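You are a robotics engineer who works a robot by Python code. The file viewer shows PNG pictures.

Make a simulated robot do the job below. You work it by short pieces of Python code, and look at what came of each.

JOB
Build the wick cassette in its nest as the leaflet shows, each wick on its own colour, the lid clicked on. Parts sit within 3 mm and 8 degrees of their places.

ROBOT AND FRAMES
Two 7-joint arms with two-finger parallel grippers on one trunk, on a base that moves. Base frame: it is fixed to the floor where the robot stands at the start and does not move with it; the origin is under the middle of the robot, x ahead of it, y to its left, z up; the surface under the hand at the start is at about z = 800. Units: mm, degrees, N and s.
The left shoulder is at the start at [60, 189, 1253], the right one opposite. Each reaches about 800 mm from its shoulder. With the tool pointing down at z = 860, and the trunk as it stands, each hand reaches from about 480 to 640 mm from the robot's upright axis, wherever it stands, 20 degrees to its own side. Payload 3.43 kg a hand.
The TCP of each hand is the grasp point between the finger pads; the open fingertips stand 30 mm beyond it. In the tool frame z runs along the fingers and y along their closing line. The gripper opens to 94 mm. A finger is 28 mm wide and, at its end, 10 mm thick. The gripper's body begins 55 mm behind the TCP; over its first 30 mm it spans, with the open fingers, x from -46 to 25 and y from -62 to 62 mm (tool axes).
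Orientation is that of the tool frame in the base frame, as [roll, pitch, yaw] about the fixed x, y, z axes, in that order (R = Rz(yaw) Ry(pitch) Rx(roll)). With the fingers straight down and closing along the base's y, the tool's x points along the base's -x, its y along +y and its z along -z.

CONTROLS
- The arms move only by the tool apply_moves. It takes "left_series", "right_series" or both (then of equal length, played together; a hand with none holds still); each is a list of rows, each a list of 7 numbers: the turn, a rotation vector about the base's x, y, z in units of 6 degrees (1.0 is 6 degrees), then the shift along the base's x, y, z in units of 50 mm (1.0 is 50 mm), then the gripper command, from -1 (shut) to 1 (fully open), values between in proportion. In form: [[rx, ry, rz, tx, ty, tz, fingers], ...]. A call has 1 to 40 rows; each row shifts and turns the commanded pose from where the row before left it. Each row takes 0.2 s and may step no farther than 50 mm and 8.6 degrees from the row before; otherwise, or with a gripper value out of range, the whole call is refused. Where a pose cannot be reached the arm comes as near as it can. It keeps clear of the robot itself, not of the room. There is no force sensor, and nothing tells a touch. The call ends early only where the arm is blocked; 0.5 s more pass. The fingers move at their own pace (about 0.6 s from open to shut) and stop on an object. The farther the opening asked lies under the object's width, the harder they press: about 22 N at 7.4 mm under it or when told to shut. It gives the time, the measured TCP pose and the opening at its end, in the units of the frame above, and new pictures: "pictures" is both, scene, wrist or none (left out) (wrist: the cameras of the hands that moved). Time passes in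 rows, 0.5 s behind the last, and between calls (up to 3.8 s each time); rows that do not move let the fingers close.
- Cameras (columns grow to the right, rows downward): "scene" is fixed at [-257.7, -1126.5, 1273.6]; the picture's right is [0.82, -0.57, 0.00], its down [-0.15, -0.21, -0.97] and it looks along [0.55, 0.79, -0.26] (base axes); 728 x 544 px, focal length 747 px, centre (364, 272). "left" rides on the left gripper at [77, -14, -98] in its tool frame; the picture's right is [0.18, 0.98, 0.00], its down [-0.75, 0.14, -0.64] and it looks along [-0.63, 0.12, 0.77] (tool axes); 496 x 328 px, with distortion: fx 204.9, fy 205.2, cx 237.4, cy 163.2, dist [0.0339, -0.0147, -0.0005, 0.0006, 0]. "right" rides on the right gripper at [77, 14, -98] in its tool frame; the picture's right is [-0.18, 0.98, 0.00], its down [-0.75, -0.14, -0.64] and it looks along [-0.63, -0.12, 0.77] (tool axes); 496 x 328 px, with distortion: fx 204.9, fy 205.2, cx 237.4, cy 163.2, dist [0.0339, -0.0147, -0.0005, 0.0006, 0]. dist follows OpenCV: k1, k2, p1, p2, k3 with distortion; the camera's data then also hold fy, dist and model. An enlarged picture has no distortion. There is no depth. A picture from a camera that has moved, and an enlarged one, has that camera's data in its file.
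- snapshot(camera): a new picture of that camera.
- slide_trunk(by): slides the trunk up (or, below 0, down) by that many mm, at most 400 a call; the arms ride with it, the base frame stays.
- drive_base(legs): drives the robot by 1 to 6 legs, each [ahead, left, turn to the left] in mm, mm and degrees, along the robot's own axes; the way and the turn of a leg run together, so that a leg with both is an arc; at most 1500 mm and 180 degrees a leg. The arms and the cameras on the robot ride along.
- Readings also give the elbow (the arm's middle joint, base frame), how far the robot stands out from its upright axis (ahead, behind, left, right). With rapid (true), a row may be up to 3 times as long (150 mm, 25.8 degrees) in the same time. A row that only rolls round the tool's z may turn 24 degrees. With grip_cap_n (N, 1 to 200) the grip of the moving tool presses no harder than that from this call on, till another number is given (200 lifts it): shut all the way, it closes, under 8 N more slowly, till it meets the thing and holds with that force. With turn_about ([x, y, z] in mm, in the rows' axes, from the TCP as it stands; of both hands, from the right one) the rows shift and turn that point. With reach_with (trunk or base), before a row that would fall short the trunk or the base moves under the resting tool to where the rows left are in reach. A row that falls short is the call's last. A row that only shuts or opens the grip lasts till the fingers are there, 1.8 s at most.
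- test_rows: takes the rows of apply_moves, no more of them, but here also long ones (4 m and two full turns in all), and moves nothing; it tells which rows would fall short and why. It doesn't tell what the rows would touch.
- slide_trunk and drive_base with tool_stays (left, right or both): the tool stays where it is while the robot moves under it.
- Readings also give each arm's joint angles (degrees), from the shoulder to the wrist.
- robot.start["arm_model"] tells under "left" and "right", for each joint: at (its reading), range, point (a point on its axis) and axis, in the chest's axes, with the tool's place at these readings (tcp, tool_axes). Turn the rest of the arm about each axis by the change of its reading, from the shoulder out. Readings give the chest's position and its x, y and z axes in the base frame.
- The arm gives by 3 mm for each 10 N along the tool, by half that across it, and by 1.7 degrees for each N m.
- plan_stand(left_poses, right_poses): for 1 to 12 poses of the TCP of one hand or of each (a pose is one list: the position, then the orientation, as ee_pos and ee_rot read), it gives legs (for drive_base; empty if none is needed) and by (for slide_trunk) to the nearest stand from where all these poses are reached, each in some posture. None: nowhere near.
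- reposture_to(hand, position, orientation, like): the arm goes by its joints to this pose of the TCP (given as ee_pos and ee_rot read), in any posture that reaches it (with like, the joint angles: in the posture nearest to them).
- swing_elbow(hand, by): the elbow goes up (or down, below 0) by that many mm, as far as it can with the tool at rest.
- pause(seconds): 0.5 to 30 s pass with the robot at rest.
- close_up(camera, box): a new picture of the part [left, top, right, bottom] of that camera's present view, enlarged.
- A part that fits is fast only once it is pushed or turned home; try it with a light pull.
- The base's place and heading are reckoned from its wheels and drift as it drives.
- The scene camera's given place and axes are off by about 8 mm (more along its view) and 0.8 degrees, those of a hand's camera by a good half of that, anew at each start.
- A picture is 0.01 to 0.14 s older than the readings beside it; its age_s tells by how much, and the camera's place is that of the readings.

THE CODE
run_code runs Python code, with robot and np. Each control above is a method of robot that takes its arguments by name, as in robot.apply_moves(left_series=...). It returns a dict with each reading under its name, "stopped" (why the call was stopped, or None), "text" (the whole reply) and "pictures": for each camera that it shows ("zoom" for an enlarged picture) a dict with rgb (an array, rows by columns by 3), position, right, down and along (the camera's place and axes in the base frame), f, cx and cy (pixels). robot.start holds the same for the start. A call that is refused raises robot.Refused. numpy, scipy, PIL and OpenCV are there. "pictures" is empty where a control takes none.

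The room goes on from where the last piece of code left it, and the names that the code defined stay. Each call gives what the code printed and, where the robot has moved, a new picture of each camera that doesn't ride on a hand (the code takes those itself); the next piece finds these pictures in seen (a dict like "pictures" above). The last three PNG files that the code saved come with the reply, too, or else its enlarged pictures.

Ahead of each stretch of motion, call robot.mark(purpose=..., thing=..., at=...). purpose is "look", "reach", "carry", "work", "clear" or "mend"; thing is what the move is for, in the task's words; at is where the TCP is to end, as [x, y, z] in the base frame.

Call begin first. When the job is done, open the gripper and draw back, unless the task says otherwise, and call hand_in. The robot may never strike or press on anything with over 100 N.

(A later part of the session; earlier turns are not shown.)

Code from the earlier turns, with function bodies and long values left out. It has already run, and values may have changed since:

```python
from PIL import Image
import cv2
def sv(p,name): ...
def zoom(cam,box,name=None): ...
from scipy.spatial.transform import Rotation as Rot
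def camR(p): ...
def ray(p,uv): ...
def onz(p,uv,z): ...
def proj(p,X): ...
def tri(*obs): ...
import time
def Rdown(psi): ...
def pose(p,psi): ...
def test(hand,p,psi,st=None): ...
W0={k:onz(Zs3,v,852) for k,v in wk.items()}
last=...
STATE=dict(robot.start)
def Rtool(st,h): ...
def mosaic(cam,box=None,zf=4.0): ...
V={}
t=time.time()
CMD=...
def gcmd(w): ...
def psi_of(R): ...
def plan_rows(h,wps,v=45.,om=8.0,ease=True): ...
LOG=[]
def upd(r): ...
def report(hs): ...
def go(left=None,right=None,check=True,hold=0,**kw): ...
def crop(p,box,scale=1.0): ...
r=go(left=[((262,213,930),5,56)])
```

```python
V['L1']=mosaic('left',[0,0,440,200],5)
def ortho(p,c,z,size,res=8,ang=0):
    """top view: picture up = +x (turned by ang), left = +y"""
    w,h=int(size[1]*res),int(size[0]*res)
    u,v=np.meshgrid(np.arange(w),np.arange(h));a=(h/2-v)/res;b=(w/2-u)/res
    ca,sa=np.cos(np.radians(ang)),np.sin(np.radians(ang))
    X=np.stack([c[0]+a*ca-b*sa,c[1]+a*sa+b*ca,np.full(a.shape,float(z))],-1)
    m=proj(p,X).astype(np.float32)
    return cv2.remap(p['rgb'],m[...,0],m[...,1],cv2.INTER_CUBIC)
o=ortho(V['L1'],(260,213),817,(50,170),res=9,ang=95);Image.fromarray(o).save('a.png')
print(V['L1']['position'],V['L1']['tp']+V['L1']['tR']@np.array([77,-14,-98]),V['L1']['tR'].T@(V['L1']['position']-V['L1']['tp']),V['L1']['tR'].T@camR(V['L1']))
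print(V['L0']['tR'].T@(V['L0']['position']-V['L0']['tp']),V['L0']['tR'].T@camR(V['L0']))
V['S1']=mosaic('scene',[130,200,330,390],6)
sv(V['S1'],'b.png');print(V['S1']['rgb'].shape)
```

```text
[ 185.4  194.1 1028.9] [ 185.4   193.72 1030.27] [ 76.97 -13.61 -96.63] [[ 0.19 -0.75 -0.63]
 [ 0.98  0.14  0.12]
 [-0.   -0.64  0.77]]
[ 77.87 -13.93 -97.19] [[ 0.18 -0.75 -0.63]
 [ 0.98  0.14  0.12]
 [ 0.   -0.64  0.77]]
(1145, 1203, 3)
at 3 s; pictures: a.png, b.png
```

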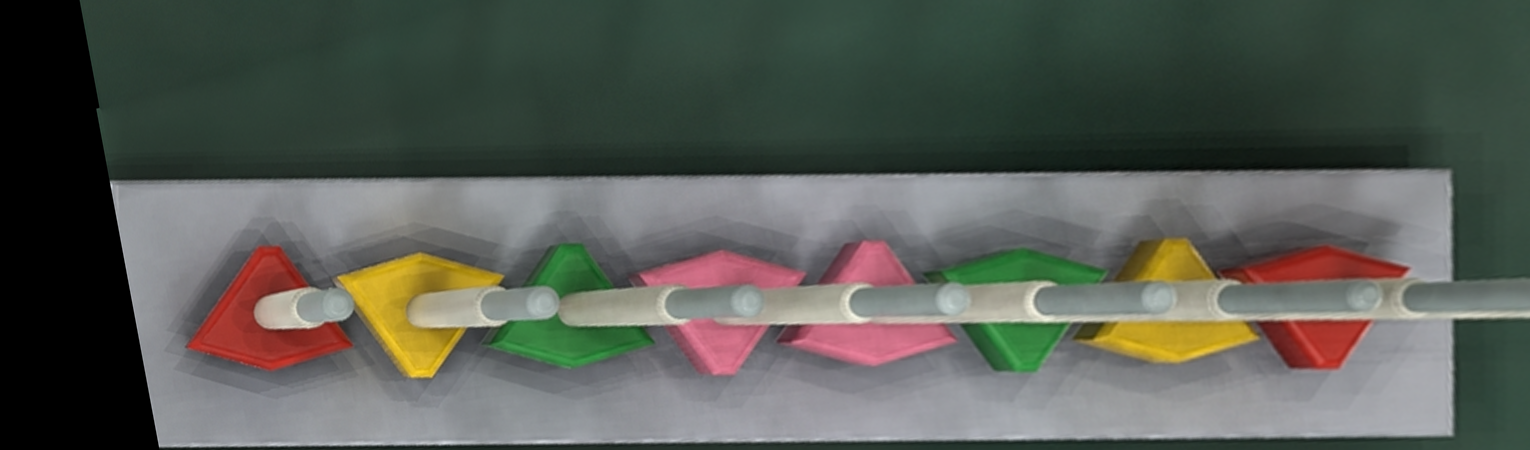

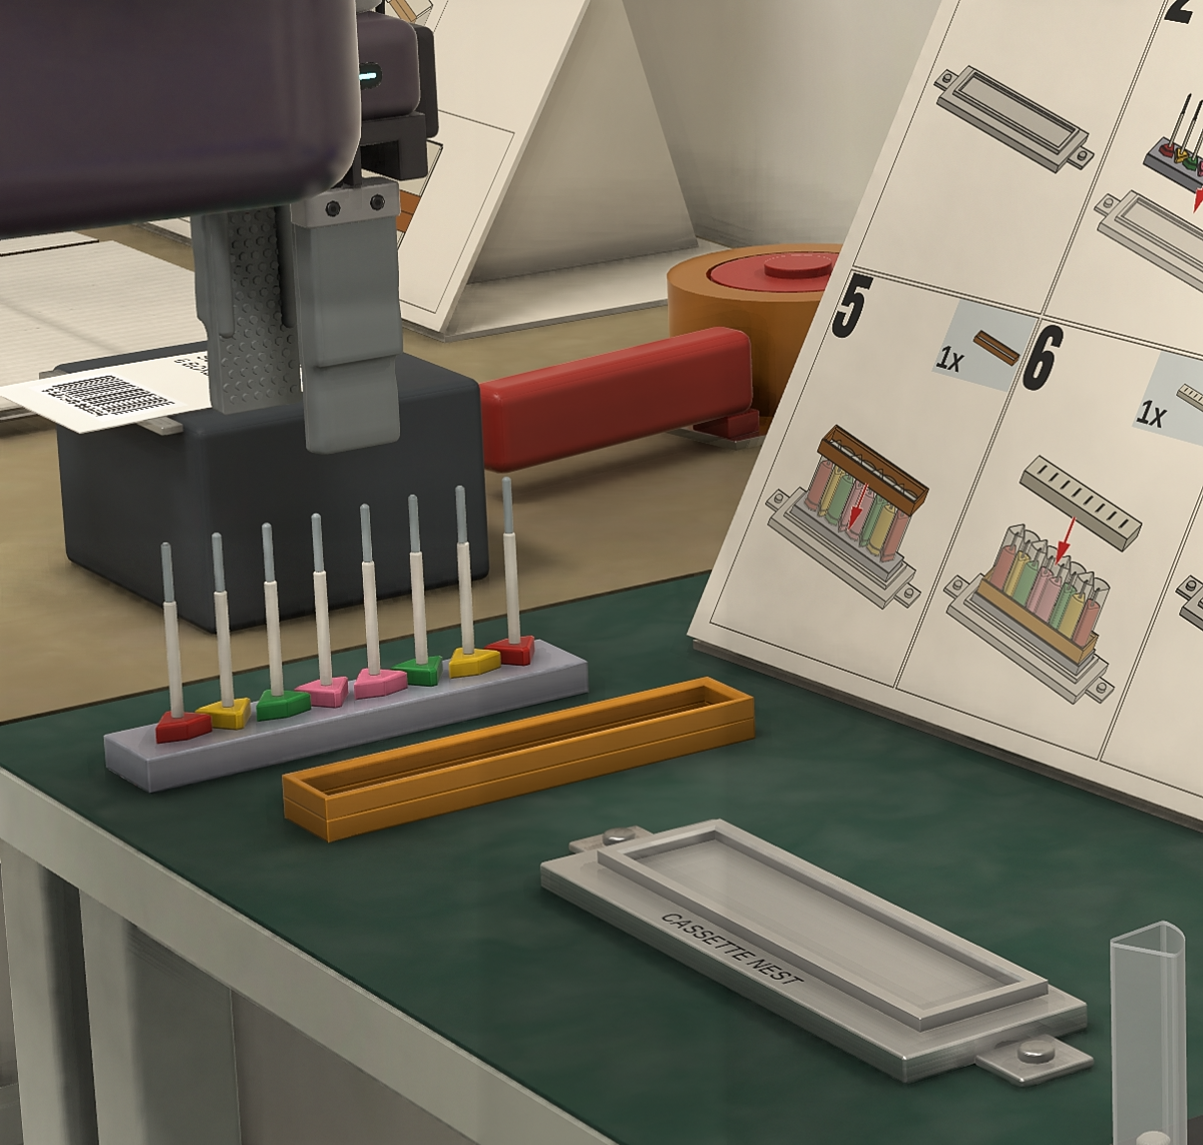

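```python
C={}
C['L1']=crop(V['L1'],[0,0,1700,1000]);sv(C['L1'],'a.png')
C['R0']=crop(V['R0'],[500,0,2181,1000]);sv(C['R0'],'b.png')
C['S0b']=crop(V['S0'],[950,1000,2900,2100],0.9);sv(C['S0b'],'c.png')
```

```text
at 3 s; pictures: a.png, b.png, c.png
```

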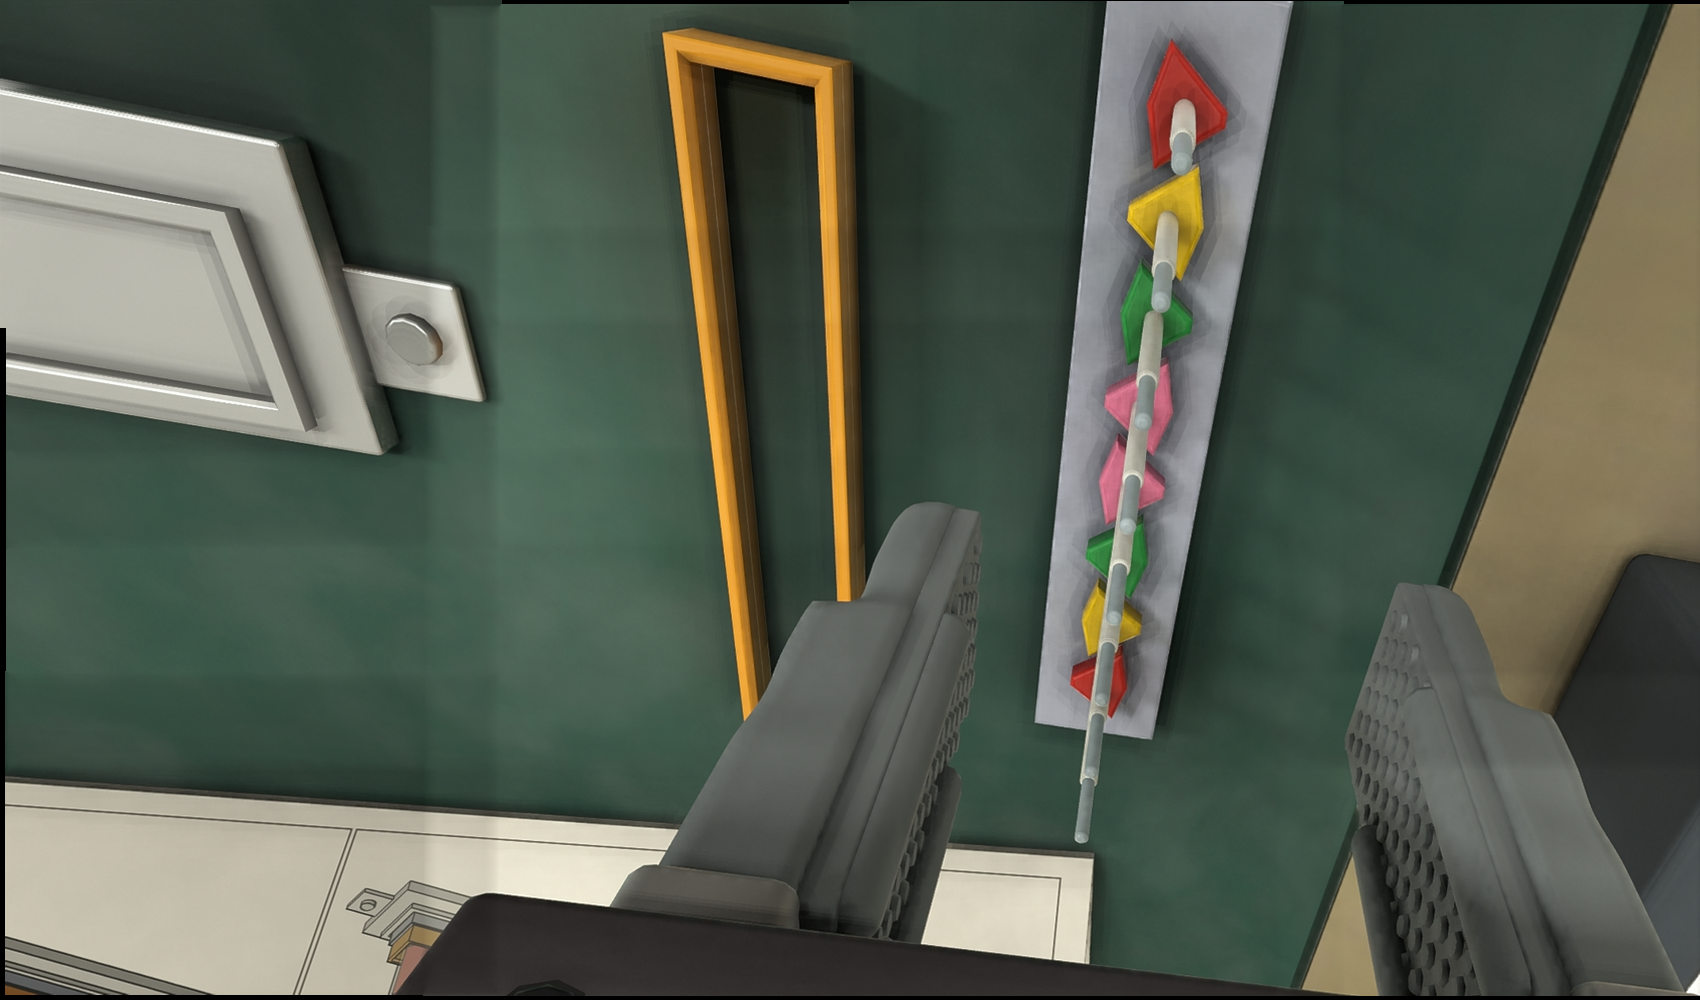

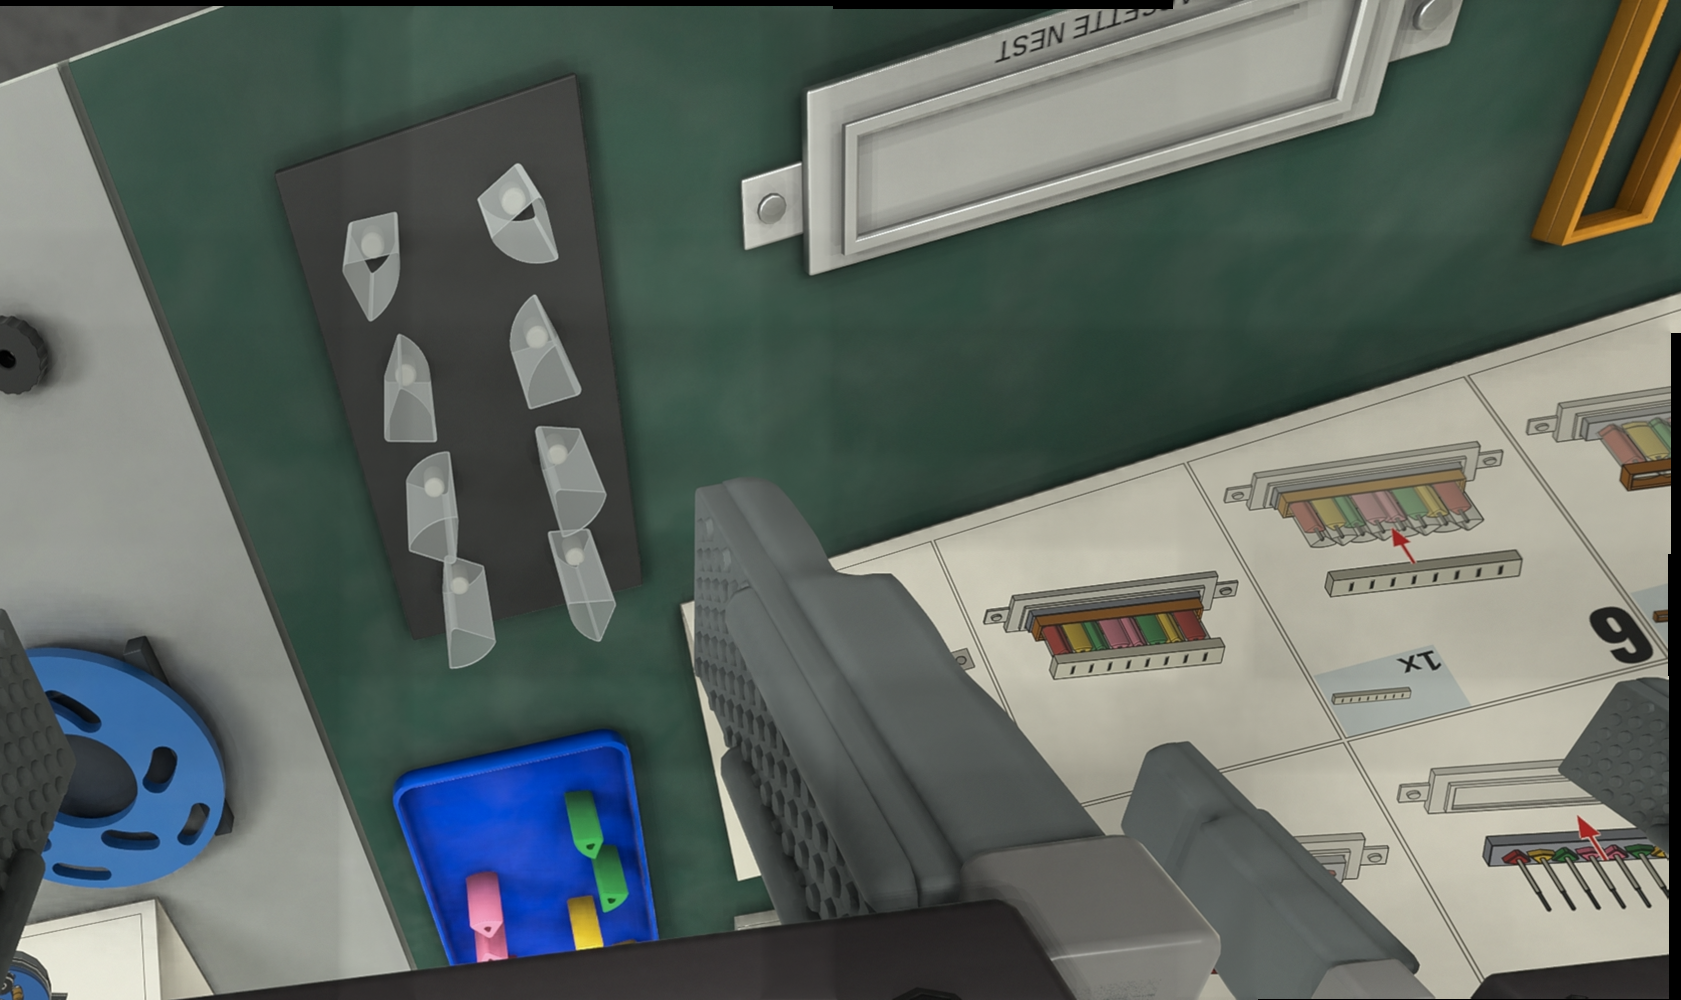

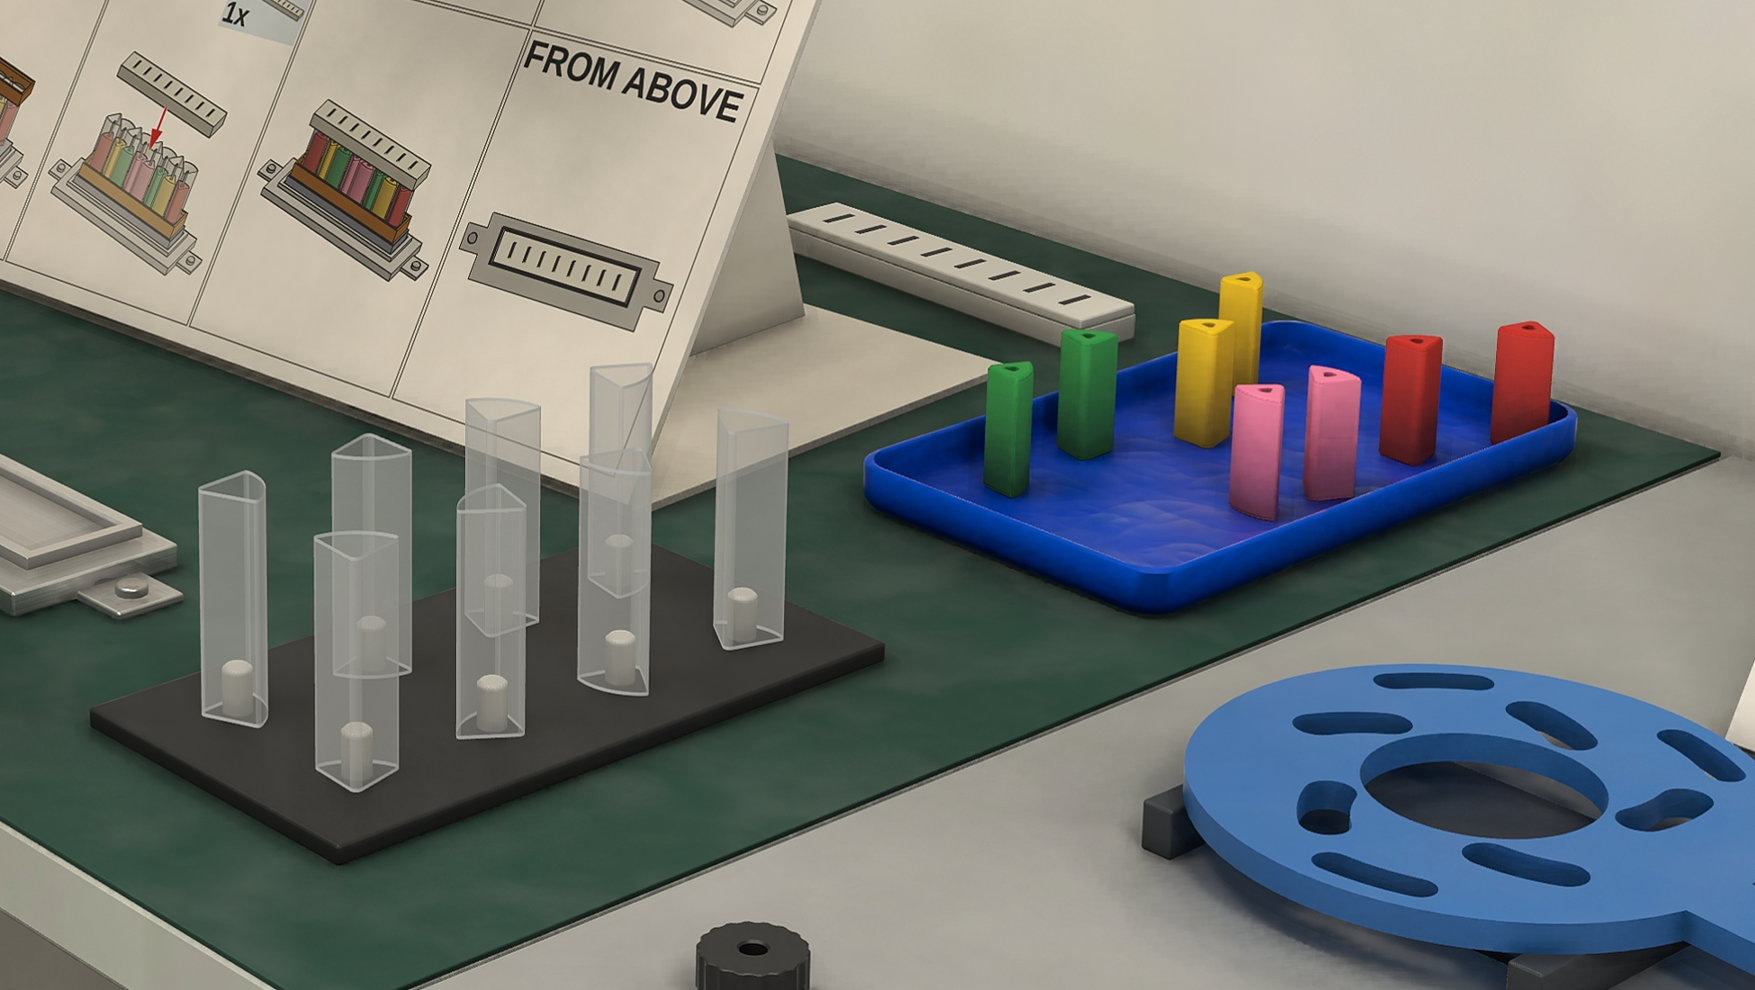

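```python
from scipy.optimize import least_squares
def nrm(p,uv): return np.array([(uv[0]-p['cx'])/p['f'],(uv[1]-p['cy'])/p['f']])
def Rz(a): a=np.radians(a);return np.array([[np.cos(a),-np.sin(a),0],[np.sin(a),np.cos(a),0],[0,0,1]])
def rv(v): return Rot.from_rotvec(np.radians(v)).as_matrix()
def orth(M): u,s,vt=np.linalg.svd(M);return u@vt
def nomR(h):
    s=1 if h=='left' else -1
    al=np.array([-77,14*s,98.]);al/=np.linalg.norm(al);r=np.array([14*s,77,0.]);r/=np.linalg.norm(r)
    return np.stack([r,np.cross(al,r),al],1)
np.set_printoptions(precision=4)
print(V['L0']['tR'].T@camR(V['L0']),'\n',V['L1']['tR'].T@camR(V['L1']),'\n',V['R0']['tR'].T@camR(V['R0']))
np.set_printoptions(precision=2)
HE0={'left':(np.array([77,-14,-98.]),orth(V['L0']['tR'].T@camR(V['L0'])+V['L1']['tR'].T@camR(V['L1']))),'right':(np.array([77,14,-98.]),orth(V['R0']['tR'].T@camR(V['R0'])))}
OBS=[] # (view key, landmark, normalized uv, sigma in normalized units)
def add(key,p,d,s=1.5):
    for k,uv in d.items(): OBS.append((key,k,nrm(p,uv),(s*(3 if k[0]=='f' and k[1]=='i' else 1))/p['f']))
add('S',V['S1'],{'bT-+':(106,737),'bT--':(149,762),'bT++':(540,641),'bT+-':(587,662),'bB--':(149,792),'bB-+':(106,766),'bB+-':(587,691),
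 'pin0':(166,548),'pin1':(217,538),'pin2':(267,528),'pin3':(316,519),'pin4':(365,509),'pin5':(413,500),'pin6':(460,491),'pin7':(507,482),
 'fT-+':(283,775),'fT--':(329,799),'fT++':(709,677),'fT+-':(754,698),'fB--':(330,842),'fB-+':(285,817),'fB+-':(754,738),
 'pT-+':(540,865),'pT--':(905,1061),'pT+-':(1086,1006),'pB--':(906,1083),'rT-+':(598,850),'rT++':(720,820),'rT+-':(1047,986),'rT--':(921,1022),'sc+':(619,833),'sc-':(1037,1047),
 'Lc+':(687,637),'Lx56':(1042,316),'Lb56':(897,687),'Lb67':(1101,761),'fi@L1@++':(220,415)})
add('L1',C['L1'],{'fT--':(663,34),'fT-+':(836,68),'bT+-':(1035,722),'bT++':(1152,739),'pin0':(1181,162),'pin1':(1161,300),'pin2':(1142,421),'pin3':(1128,525),'pin4':(1114,618),'pin5':(1101,699),'pin7':(1081,836),
 'pT-+':(281,143),'pT++':(382,455),'rT-+':(226,210),'rT++':(307,431),'sc+':(410,339),'Lc+':(1094,858),'Lb56':(354,829),'fi@L1@+-':(981,511),'fi@L1@++':(1396,582),'fi@L1@-+':(1345,742)})
add('R0',C['R0'],{'pT--':(807,93),'pT+-':(810,275),'pT++':(1374,114),'rT--':(843,126),'rT+-':(845,255),'rT++':(1352,107),'sc-':(771,208),'sc+':(1432,13),'fT+-':(1563,245),'fT++':(1652,221),'fB+-':(1532,237),
 'kT--':(276,173),'kT-+':(574,75),'kT++':(641,583),'kT+-':(414,640),'Lb56':(1467,377),'Lb67':(1186,464),'Lb78':(934,542),'Lc-':(681,603),'Wg1':(591,846),'Wg2':(611,901),'Wp1':(488,929),'fi@R0@++':(696,490),'fi@R0@-+':(694,672)})
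add('S',C['S0b'],{'kT-+':(90,711),'kT--':(339,850),'kT+-':(885,646),'Wg1':(1011,368),'Wg2':(1089,335),'Wp1':(1264,390),'Wy1':(1210,324),'Wy2':(1244,278),'Wp2':(1330,374),'Wr1':(1419,340),'Wr2':(1530,327),'Lb67':(190,325),'Lb78':(391,397),'Lx78':(532,29)})
add('L0',V['L0'],{'fT+-':(1453,210),'fT++':(1524,216),'fB+-':(1439,203),'bT+-':(1662,175),'bT++':(1740,181),'bB+-':(1647,169),'pin7':(1888,151),'pin6':(1937,83),'kT++':(577,261),'kT+-':(298,238),'Lc-':(624,307),'Lc+':(1622,312),
 'Lb78':(883,322),'Lb67':(1125,323),'Lb56':(1366,324),'Lx78':(873,612),'Lx56':(1431,615),'fi@L0@+-':(664,389),'fi@L0@--':(669,540),'fi@L0@++':(1214,483),'fi@L0@-+':(1161,603)})
PR={} # name: [value, prior mean, prior sigma]
def par(n,v,s=1e3): v=np.atleast_1d(np.array(v,float));PR[n]=[v.copy(),v.copy(),np.ones_like(v)*s]
par('z0',801);par('b',[260,213,5]);par('bd',[79,15,10]);par('pin',[16.8,72]);par('f',[287,143,5]);par('fd',[76,14,14]);par('n',[287,-58,5]);par('pd',[-35,27,92,7]);par('rd',[20,84,11]);par('sd',[0,106,7]);par('k',[350,-270,5]);par('kd',[100,55,5]);par('wz',852)
for k,v in W0.items(): par('W'+k,v[:2])
for k,v in {'Lc+':(393,248,805),'Lc-':(470,-178,805),'Lx56':(470,150,910),'Lx78':(510,-60,910),'Lb56':(415,140,812),'Lb67':(435,35,812),'Lb78':(455,-70,812)}.items(): par(k,v)
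par('S_t',[0,0,0],8);par('S_r',[0,0,0],.8)
for h in HE0: par(h+'_t',[0,0,0],4.);par(h+'_r',[0,0,0],.45)
def addview(k,st=.6,sr=.12): par(k+'_t',[0,0,0],st);par(k+'_r',[0,0,0],sr)
for k in ('L0','L1','R0'): addview(k)
def toolpose(P,k):
    p=V[k];tp=(p['tp']+p['position']-p['tR']@HE0[p['cam']][0])/2
    return tp+P[k+'_t'],rv(P[k+'_r'])@p['tR']
def campose(P,k):
    if k=='S': return V['S0']['position']+P['S_t'],rv(P['S_r'])@orth(camR(V['S0']))
    h=V[k]['cam'];t,R=toolpose(P,k)
    return t+R@(HE0[h][0]+P[h+'_t']),R@rv(P[h+'_r'])@HE0[h][1]
sg={'+':1,'-':-1}
def loc(o,u,v,z): return np.array([o[0],o[1],0])+Rz(o[2])@np.array([u,v,z])
def LM(P,n):
    z0=P['z0'][0]
    if n.startswith('fi@'):
        _,k,s=n.split('@');t,R=toolpose(P,k);return t+R@np.array([sg[s[0]]*13.7,sg[s[1]]*V[k]['w']/2,29.7])
    if n[0]=='W': return np.r_[P[n],P['wz']]
    if n in P: return P[n]
    if n.startswith('pin'): return loc(P['b'],(int(n[3])-3.5)*P['pin'][0],0,z0+P['pin'][1])
    if n[:2]=='sc': return loc(P['n'],P['sd'][0],sg[n[2]]*P['sd'][1],z0+P['sd'][2])
    a,b=sg[n[2]],sg[n[3]];T=n[1]=='T'
    if n[0] in 'bfk': d=P[n[0]+'d'];return loc(P[n[0]],a*d[0],b*d[1],z0+T*d[2])
    if n[0]=='p': d=P['pd'];return loc(P['n'],d[(a+1)//2],b*d[2],z0+T*d[3])
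    if n[0]=='r': d=P['rd'];return loc(P['n'],a*d[0],b*d[1],z0+d[2])
def solve(free=None,extra=None,verbose=True):
    names=[n for n in PR if free is None or n in free]
    def unpack(x):
        P={n:PR[n][0] for n in PR};i=0
        for n in names: m=len(PR[n][0]);P[n]=x[i:i+m];i+=m
        return P
    def res(x):
        P=unpack(x);cp={};lm={};r=[]
        for k,n,uv,s in OBS:
            if k not in cp: cp[k]=campose(P,k)
            if n not in lm: lm[n]=LM(P,n)
            c=cp[k][1].T@(lm[n]-cp[k][0]);r.append((c[:2]/c[2]-uv)/s)
        for n in names: r.append((P[n]-PR[n][1])/PR[n][2])
        if extra: r.append(extra(P))
        return np.concatenate(r)
    x0=np.concatenate([PR[n][0] for n in names]);s=least_squares(res,x0,loss='soft_l1',f_scale=2)
    P=unpack(s.x);sd=unpack(np.sqrt(np.diag(np.linalg.pinv(s.jac.T@s.jac))))
    for n in names: PR[n][0]=P[n].copy()
    r=s.fun[:2*len(OBS)].reshape(-1,2);print('rms',np.sqrt((r**2).mean()))
    for o,e in zip(OBS,r):
        if np.abs(e).max()>2.2: print('  big',o[0],o[1],e)
    if verbose:
        for n in names: print(n,P[n],'+-',sd[n])
    return P
P=solve()
```

```text
[[ 0.1843 -0.7533 -0.6313]
 [ 0.9829  0.1417  0.118 ]
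 [ 0.0006 -0.6424  0.7664]] 
 [[ 0.1856 -0.754  -0.6302]
 [ 0.9827  0.142   0.1196]
 [-0.0007 -0.6414  0.7673]] 
 [[-0.1861 -0.7541 -0.6297]
 [ 0.9826 -0.142  -0.1203]
 [ 0.0013 -0.6412  0.7675]]
rms 6.282944388036615
  big S Lb56 [ -1.07 -74.36]
  big L1 Lb56 [ 1.58 37.08]
  big R0 sc+ [ 2.48 -0.27]
  big R0 Lb56 [-2.71 -2.66]
  big L0 Lb56 [-27.12 -38.82]
z0 [799.68] +- [1.15]
b [268.29 205.45   5.05] +- [0.74 0.69 0.21]
bd [77.45 15.26 10.11] +- [0.31 0.2  0.34]
pin [17.01 72.2 ] +- [0.07 0.33]
f [295.3  132.77   4.86] +- [0.75 0.7  0.22]
fd [75.06 14.17 12.8 ] +- [0.27 0.14 0.3 ]
n [298.99 -50.87   4.78] +- [0.8  0.66 0.15]
pd [-33.16  25.75  94.72   6.4 ] +- [0.25 0.3  0.3  0.36]
rd [20.73 83.71 10.71] +- [0.16 0.29 0.36]
sd [  0.09 106.66   4.57] +- [0.26 0.37 0.43]
k [ 357.52 -271.17    4.99] +- [1.15 0.95 0.18]
kd [99.04 54.1   4.54] +- [0.4  0.26 0.57]
wz [843.94] +- [1.22]
Wg1 [ 573.03 -245.4 ] +- [1.7  1.33]
Wg2 [ 614.35 -237.04] +- [1.84 1.41]
Wy1 [ 654.13 -251.05] +- [2.26 1.88]
Wy2 [ 697.04 -224.37] +- [2.41 1.99]
Wp1 [ 623.32 -304.23] +- [1.93 1.47]
Wp2 [ 650.68 -305.81] +- [2.29 1.84]
Wr1 [ 697.62 -299.85] +- [2.46 1.93]
Wr2 [ 736.54 -311.56] +- [2.64 2.  ]
Lc+ [395.48 222.25 803.36] +- [1.03 0.97 1.26]
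Lc- [ 465.9  -191.01  803.24] +- [1.45 1.01 2.1 ]
Lx56 [481.48 125.94 923.67] +- [1.23 1.39 1.26]
Lx78 [514.85 -72.52 923.65] +- [1.2  0.91 1.15]
Lb56 [388.32  60.01 867.1 ] +- [0.96 0.86 1.36]
Lb67 [434.34  15.62 810.47] +- [1.04 0.92 1.24]
Lb78 [450.85 -83.26 811.02] +- [1.11 0.88 1.27]
S_t [ 4.7  12.35 -3.46] +- [3.61 2.98 2.17]
S_r [-0.32 -0.08 -0.57] +- [0.07 0.09 0.14]
left_t [-3.22  2.11 -0.52] +- [0.58 0.54 0.8 ]
left_r [0.12 0.08 0.51] +- [0.15 0.17 0.17]
right_t [-4.55  4.61  1.05] +- [0.92 0.63 1.33]
right_r [ 0.02 -0.14  0.02] +- [0.17 0.2  0.18]
L0_t [-0.01 -0.46  0.1 ] +- [0.55 0.59 0.52]
L0_r [ 0.04  0.02 -0.13] +- [0.11 0.11 0.12]
L1_t [-0.22  0.24 -0.13] +- [0.58 0.59 0.53]
L1_r [-0.07 -0.01  0.12] +- [0.11 0.11 0.11]
R0_t [0.2  0.15 0.05] +- [0.59 0.58 0.59]
R0_r [-0.   -0.01 -0.01] +- [0.12 0.12 0.12]
at 3 s; pictures: none, as the robot has not moved
```

```python
PR['Lb56'][0]=np.array([417.7,114.5,810.])
for o in OBS:
    if o[1]=='Lb56':
        t,R=campose(P,o[0]);c=R.T@(PR['Lb56'][0]-t);print(o[0],(c[:2]/c[2]-o[2])/o[3])
P=solve()
```

```text
S [0.23 1.16]
L1 [237.79  17.23]
R0 [-1.45  0.22]
L0 [-0.98  0.91]
rms 6.282944904785878
  big S Lb56 [ -1.07 -74.36]
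  big L1 Lb56 [ 1.58 37.08]
  big R0 sc+ [ 2.48 -0.27]
  big R0 Lb56 [-2.71 -2.66]
  big L0 Lb56 [-27.12 -38.82]
z0 [799.68] +- [1.15]
b [268.29 205.45   5.05] +- [0.74 0.69 0.21]
bd [77.45 15.26 10.11] +- [0.31 0.2  0.34]
pin [17.01 72.2 ] +- [0.07 0.33]
f [295.3  132.77   4.86] +- [0.75 0.7  0.22]
fd [75.06 14.17 12.8 ] +- [0.27 0.14 0.3 ]
n [298.99 -50.87   4.78] +- [0.8  0.66 0.15]
pd [-33.16  25.75  94.72   6.4 ] +- [0.25 0.3  0.3  0.36]
rd [20.73 83.71 10.71] +- [0.16 0.29 0.36]
sd [  0.09 106.66   4.57] +- [0.26 0.37 0.43]
k [ 357.52 -271.17    4.99] +- [1.15 0.95 0.18]
kd [99.04 54.1   4.54] +- [0.4  0.26 0.57]
wz [843.94] +- [1.22]
Wg1 [ 573.03 -245.4 ] +- [1.7  1.33]
Wg2 [ 614.35 -237.04] +- [1.84 1.41]
Wy1 [ 654.13 -251.05] +- [2.26 1.88]
Wy2 [ 697.04 -224.37] +- [2.41 1.99]
Wp1 [ 623.32 -304.23] +- [1.93 1.47]
Wp2 [ 650.68 -305.81] +- [2.29 1.84]
Wr1 [ 697.62 -299.85] +- [2.46 1.93]
Wr2 [ 736.54 -311.56] +- [2.64 2.  ]
Lc+ [395.48 222.25 803.36] +- [1.03 0.97 1.26]
Lc- [ 465.9  -191.01  803.24] +- [1.45 1.01 2.1 ]
Lx56 [481.48 125.94 923.67] +- [1.23 1.39 1.26]
Lx78 [514.85 -72.52 923.65] +- [1.2  0.91 1.15]
Lb56 [388.32  60.01 867.1 ] +- [0.96 0.86 1.36]
Lb67 [434.34  15.62 810.47] +- [1.04 0.92 1.24]
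Lb78 [450.85 -83.26 811.02] +- [1.11 0.88 1.27]
S_t [ 4.7  12.35 -3.46] +- [3.61 2.98 2.17]
S_r [-0.32 -0.08 -0.57] +- [0.07 0.09 0.14]
left_t [-3.22  2.11 -0.52] +- [0.58 0.54 0.8 ]
left_r [0.12 0.08 0.51] +- [0.15 0.17 0.17]
right_t [-4.55  4.61  1.05] +- [0.92 0.63 1.33]
right_r [ 0.02 -0.14  0.02] +- [0.17 0.2  0.18]
L0_t [-0.01 -0.46  0.1 ] +- [0.55 0.59 0.52]
L0_r [ 0.04  0.02 -0.13] +- [0.11 0.11 0.12]
L1_t [-0.22  0.24 -0.13] +- [0.58 0.59 0.53]
L1_r [-0.07 -0.01  0.12] +- [0.11 0.11 0.11]
R0_t [0.2  0.15 0.05] +- [0.59 0.58 0.59]
R0_r [-0.   -0.01 -0.01] +- [0.12 0.12 0.12]
at 3 s; pictures: none, as the robot has not moved
```

```python
OBS=[(o[0],'Lb67',o[2],o[3]) if (o[0],o[1])==('L1','Lb56') else o for o in OBS]
PR['Lb56'][0]=np.array([417.7,114.5,810.])
P=solve()
```

```text
rms 0.5377369738844134
z0 [799.17] +- [1.14]
b [268.46 205.33   4.92] +- [0.73 0.67 0.2 ]
bd [77.63 15.26 10.16] +- [0.3  0.2  0.34]
pin [17.05 72.31] +- [0.07 0.32]
f [295.43 132.71   4.9 ] +- [0.75 0.68 0.22]
fd [75.29 14.19 12.79] +- [0.26 0.14 0.3 ]
n [298.81 -51.3    4.8 ] +- [0.8  0.62 0.15]
pd [-33.21  25.81  94.72   6.49] +- [0.25 0.29 0.3  0.35]
rd [20.78 83.68 10.83] +- [0.15 0.28 0.36]
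sd [  0.16 106.64   4.65] +- [0.26 0.36 0.42]
k [ 357.48 -271.81    4.93] +- [1.14 0.92 0.17]
kd [99.33 54.23  4.55] +- [0.39 0.25 0.57]
wz [843.37] +- [1.21]
Wg1 [ 573.58 -246.2 ] +- [1.69 1.3 ]
Wg2 [ 615.01 -237.88] +- [1.82 1.38]
Wy1 [ 654.69 -252.1 ] +- [2.24 1.86]
Wy2 [ 697.66 -225.49] +- [2.39 1.97]
Wp1 [ 623.93 -305.23] +- [1.92 1.44]
Wp2 [ 651.23 -306.9 ] +- [2.28 1.81]
Wr1 [ 698.23 -301.05] +- [2.45 1.89]
Wr2 [ 737.19 -312.86] +- [2.62 1.96]
Lc+ [395.86 221.82 802.98] +- [1.02 0.95 1.26]
Lc- [ 466.42 -191.57  802.41] +- [1.44 0.99 2.1 ]
Lx56 [482.23 126.33 923.06] +- [1.22 1.38 1.26]
Lx78 [515.65 -72.52 923.06] +- [1.18 0.88 1.14]
Lb56 [417.76 114.56 810.01] +- [1.04 1.12 1.34]
Lb67 [434.83  15.64 809.63] +- [0.95 0.8  1.16]
Lb78 [451.35 -83.46 810.27] +- [1.11 0.86 1.26]
S_t [ 2.25 10.97 -2.15] +- [3.51 2.93 2.12]
S_r [-0.35 -0.05 -0.65] +- [0.07 0.08 0.14]
left_t [-3.07  2.42 -0.47] +- [0.57 0.52 0.8 ]
left_r [0.18 0.02 0.61] +- [0.14 0.16 0.16]
right_t [-4.13  4.62  0.29] +- [0.91 0.63 1.32]
right_r [ 0.08 -0.13  0.09] +- [0.17 0.2  0.17]
L0_t [ 0.02 -0.16  0.23] +- [0.55 0.54 0.53]
L0_r [-0.01  0.03 -0.08] +- [0.1  0.11 0.1 ]
L1_t [-0.22  0.04 -0.28] +- [0.58 0.57 0.54]
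L1_r [-0.02 -0.02  0.06] +- [0.11 0.11 0.1 ]
R0_t [0.19 0.07 0.06] +- [0.59 0.57 0.59]
R0_r [-0.01 -0.01 -0.02] +- [0.12 0.12 0.12]
at 3 s; pictures: none, as the robot has not moved
```

```python
print(toolpose(P,'L0')[0]-np.array(robot.start['left_ee_pos']),toolpose(P,'L1')[0]-CMD['left']['p'])
robot.mark(purpose='reach',thing='pin base of the wick cassette',at=[268.5,205.3,834])
r=go(left=[((269.3,205.0,890),5,50),((269.3,205.0,833.5),5,46,25)])
V['L2']=mosaic('left',[60,0,400,200],5)
S2=mosaic('scene',[135,262,256,352],6)
sv(V['L2'],'a.png');sv(crop(S2,[0,0,728,544],2),'b.png');C['S2']=crop(S2,[0,0,728,544],2)
```

```text
[-0.42 -0.13 -0.17] [-1.22  0.84  1.23]
left cmd [269.3 205.  833.5] 5.0 meas-cmd [ 0.1  2.2 -0.5] rot [ 0.01 -0.1  -0.2 ] w 46.6 j [5.1, 46.2, 52.3, 101.1, -0.2, -19.7, -0.1]
t 4.7 stopped None chest [1.5, 0.7, 1251.8] out [390.0, 230.0, 261.0, 363.0]
at 5 s; pictures: scene, a.png, b.png
```

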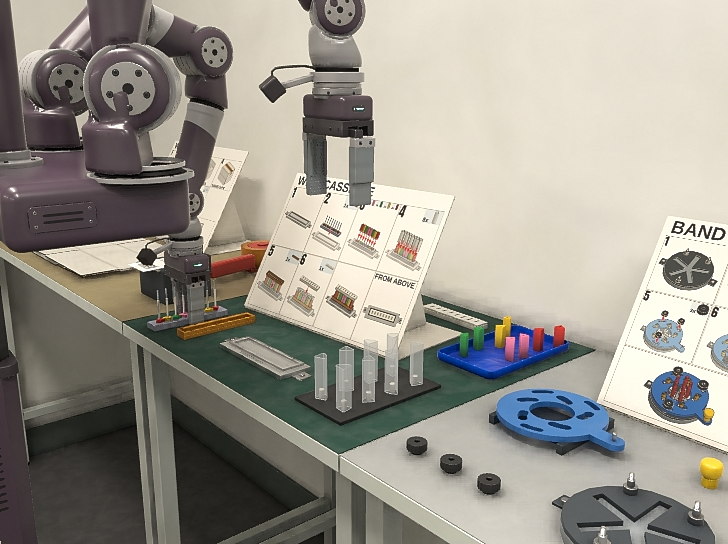

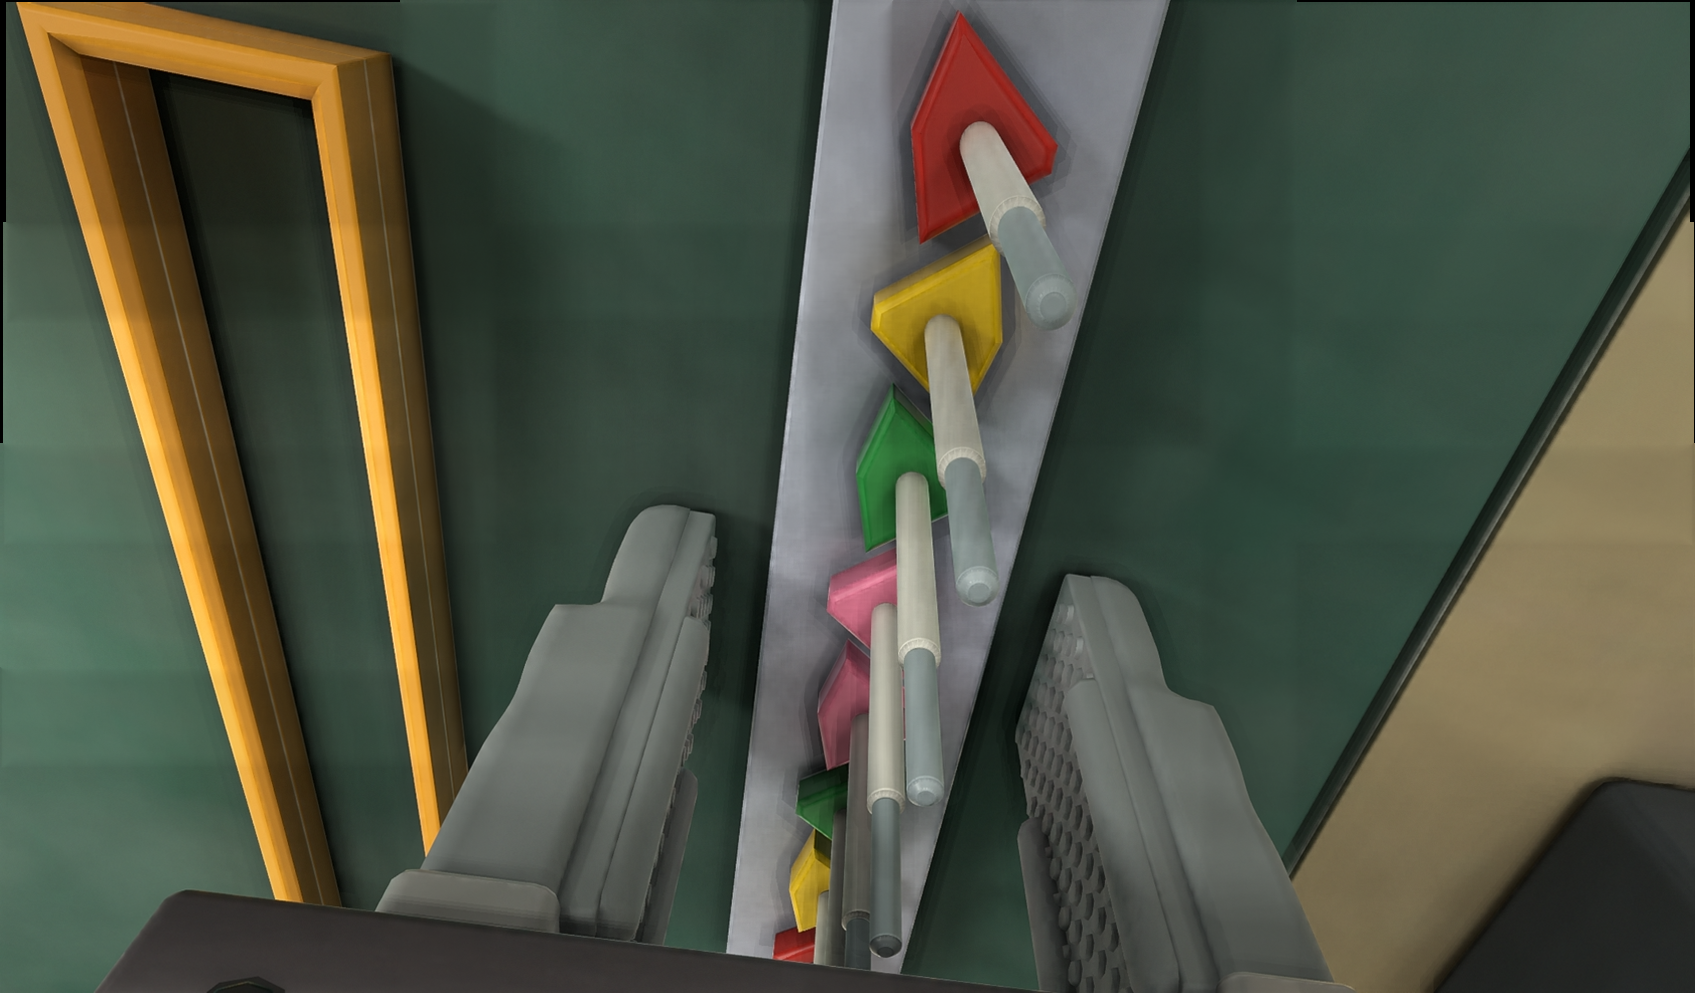

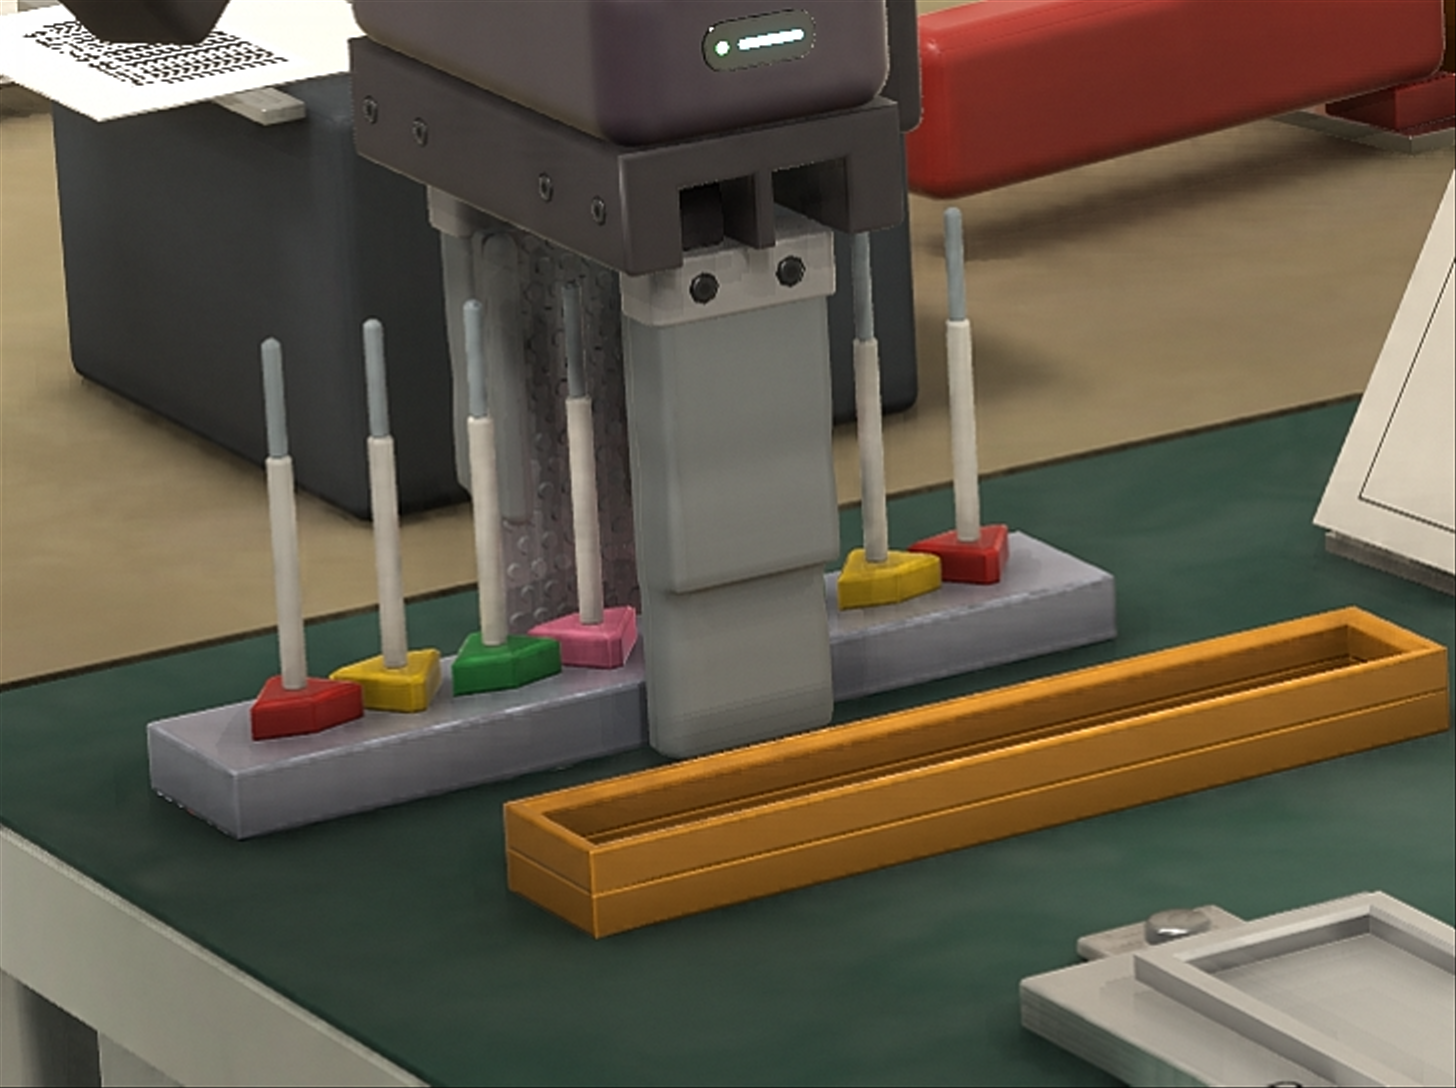

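```python
addview('L2')
add('L2',V['L2'],{'pin0':(1050,299),'pin1':(977,583),'pin2':(925,789),'pin3':(886,941),'fT-+':(337,67),'fB-+':(392,56),'fi@L2@+-':(716,514),'fi@L2@++':(1066,573),'fi@L2@-+':(1015,737)},2)
P=solve(verbose=False)
for n in ('z0','b','pin','left_t','left_r','L2_t','L2_r'): print(n,P[n])
t,R=toolpose(P,'L2');print('tool',t,t-CMD['left']['p'],'base in tool',R.T@(loc(P['b'],0,0,P['z0'][0])-t),psi_of(R))
def grip(h,w,cap=None,n=1):
    kw={h+'_series':[[0,0,0,0,0,0,gcmd(w)]]*n}
    if cap: kw['grip_cap_n']=cap
    r=robot.apply_moves(**kw);upd(r);CMD[h]['w']=float(w);report([h]);return r
r=grip('left',0)
V['L3']=mosaic('left',[120,0,340,200],5);sv(V['L3'],'a.png')
```

```text
rms 0.5379584487000468
z0 [798.68]
b [268.33 206.02   4.96]
pin [17.07 72.49]
left_t [-3.18  2.25 -0.27]
left_r [0.12 0.02 0.57]
L2_t [ 0.36 -0.77 -0.15]
L2_r [ 0.02 -0.03  0.02]
tool [269.73 206.63 832.91] [ 0.43  1.63 -0.59] base in tool [ 1.52 -0.5  34.24] 4.817388669062718
left cmd [269.3 205.  833.5] 5.0 meas-cmd [-0.3  2.3  0. ] rot [-0.   0.  -0.2] w 30.0 j [5.2, 46.1, 52.2, 101.2, -0.1, -19.6, -0.2]
t 5.2 stopped None chest [1.5, 0.7, 1251.8] out [389.0, 230.0, 261.0, 363.0]
at 5 s; pictures: scene, a.png
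```

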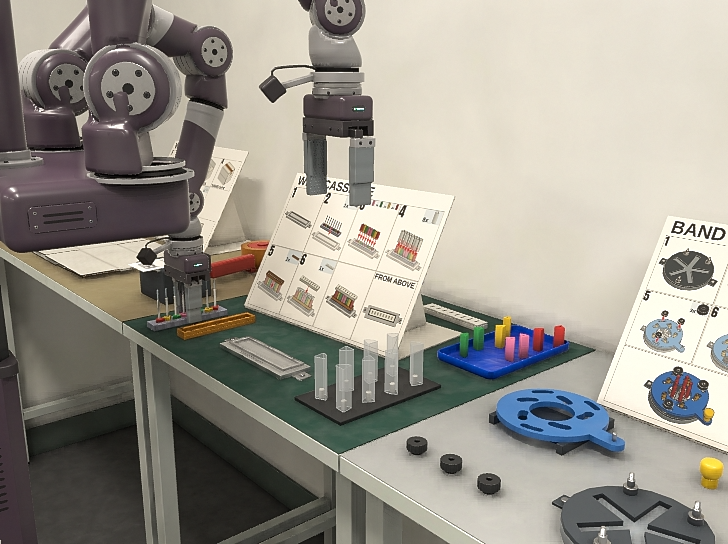

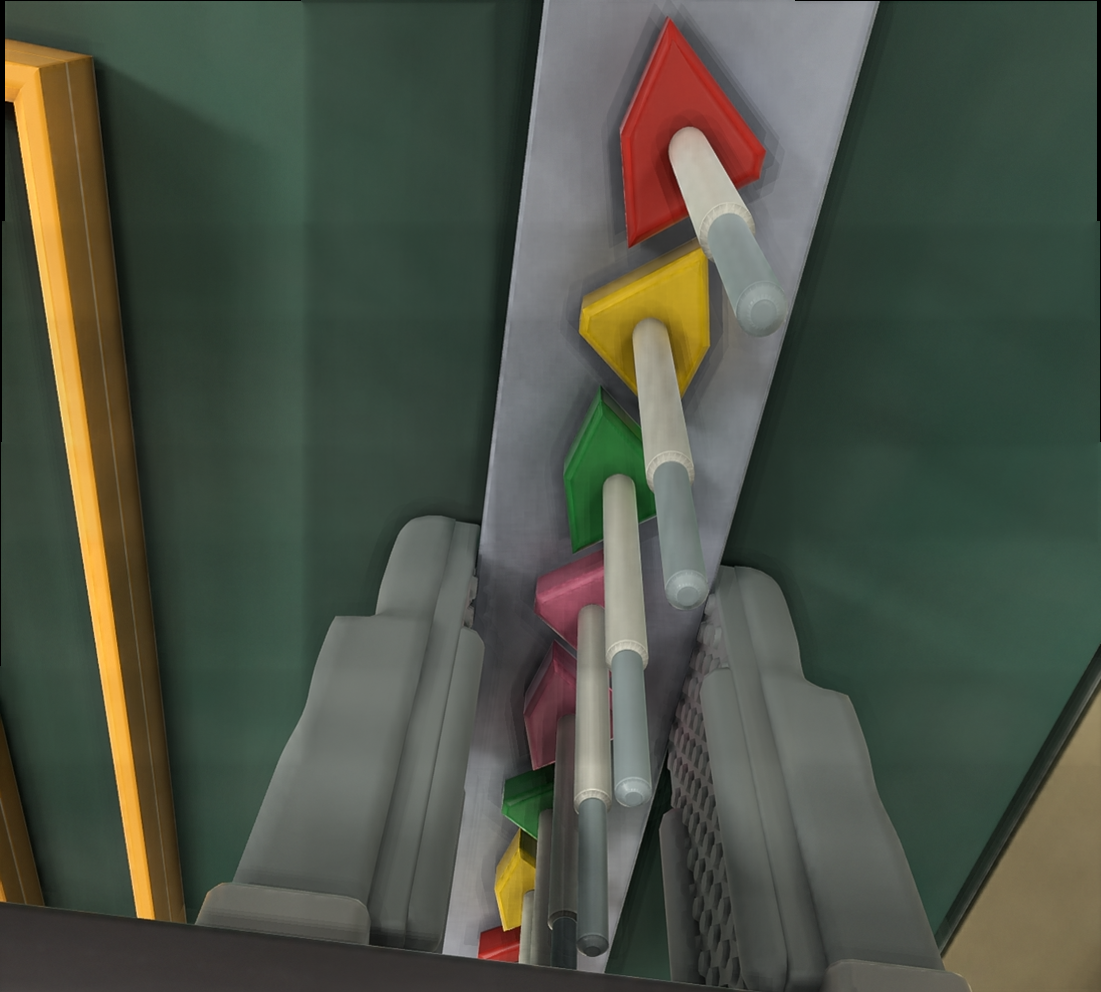

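```python
robot.mark(purpose='carry',thing='pin base into the cassette nest',at=[299,-52.5,840])
r=go(left=[((269.3,205,862),5,0,25),((275,170,885),-8,0),((299,-25,880),-80,0),((299,-53.3,853),-85,0,25)])
V['L4']=mosaic('left',[0,0,496,200],5);sv(crop(V['L4'],[300,0,2100,1000]),'a.png');C['L4']=crop(V['L4'],[300,0,2100,1000])
S=mosaic('scene',[205,295,326,385],6);C['S4']=crop(S,[0,0,728,544],2);sv(C['S4'],'b.png')
```

```text
left cmd [299.  -53.3 853. ] -85.0 meas-cmd [-3.3  0.6  2.2] rot [-0.32  0.17 -0.1 ] w 30.0 j [-45.4, 46.2, 43.8, 84.0, 3.4, 6.0, -43.2]
t 8.8 stopped None chest [1.0, -1.0, 1249.6] out [348.0, 230.0, 280.0, 364.0]
at 9 s; pictures: scene, a.png, b.png
```

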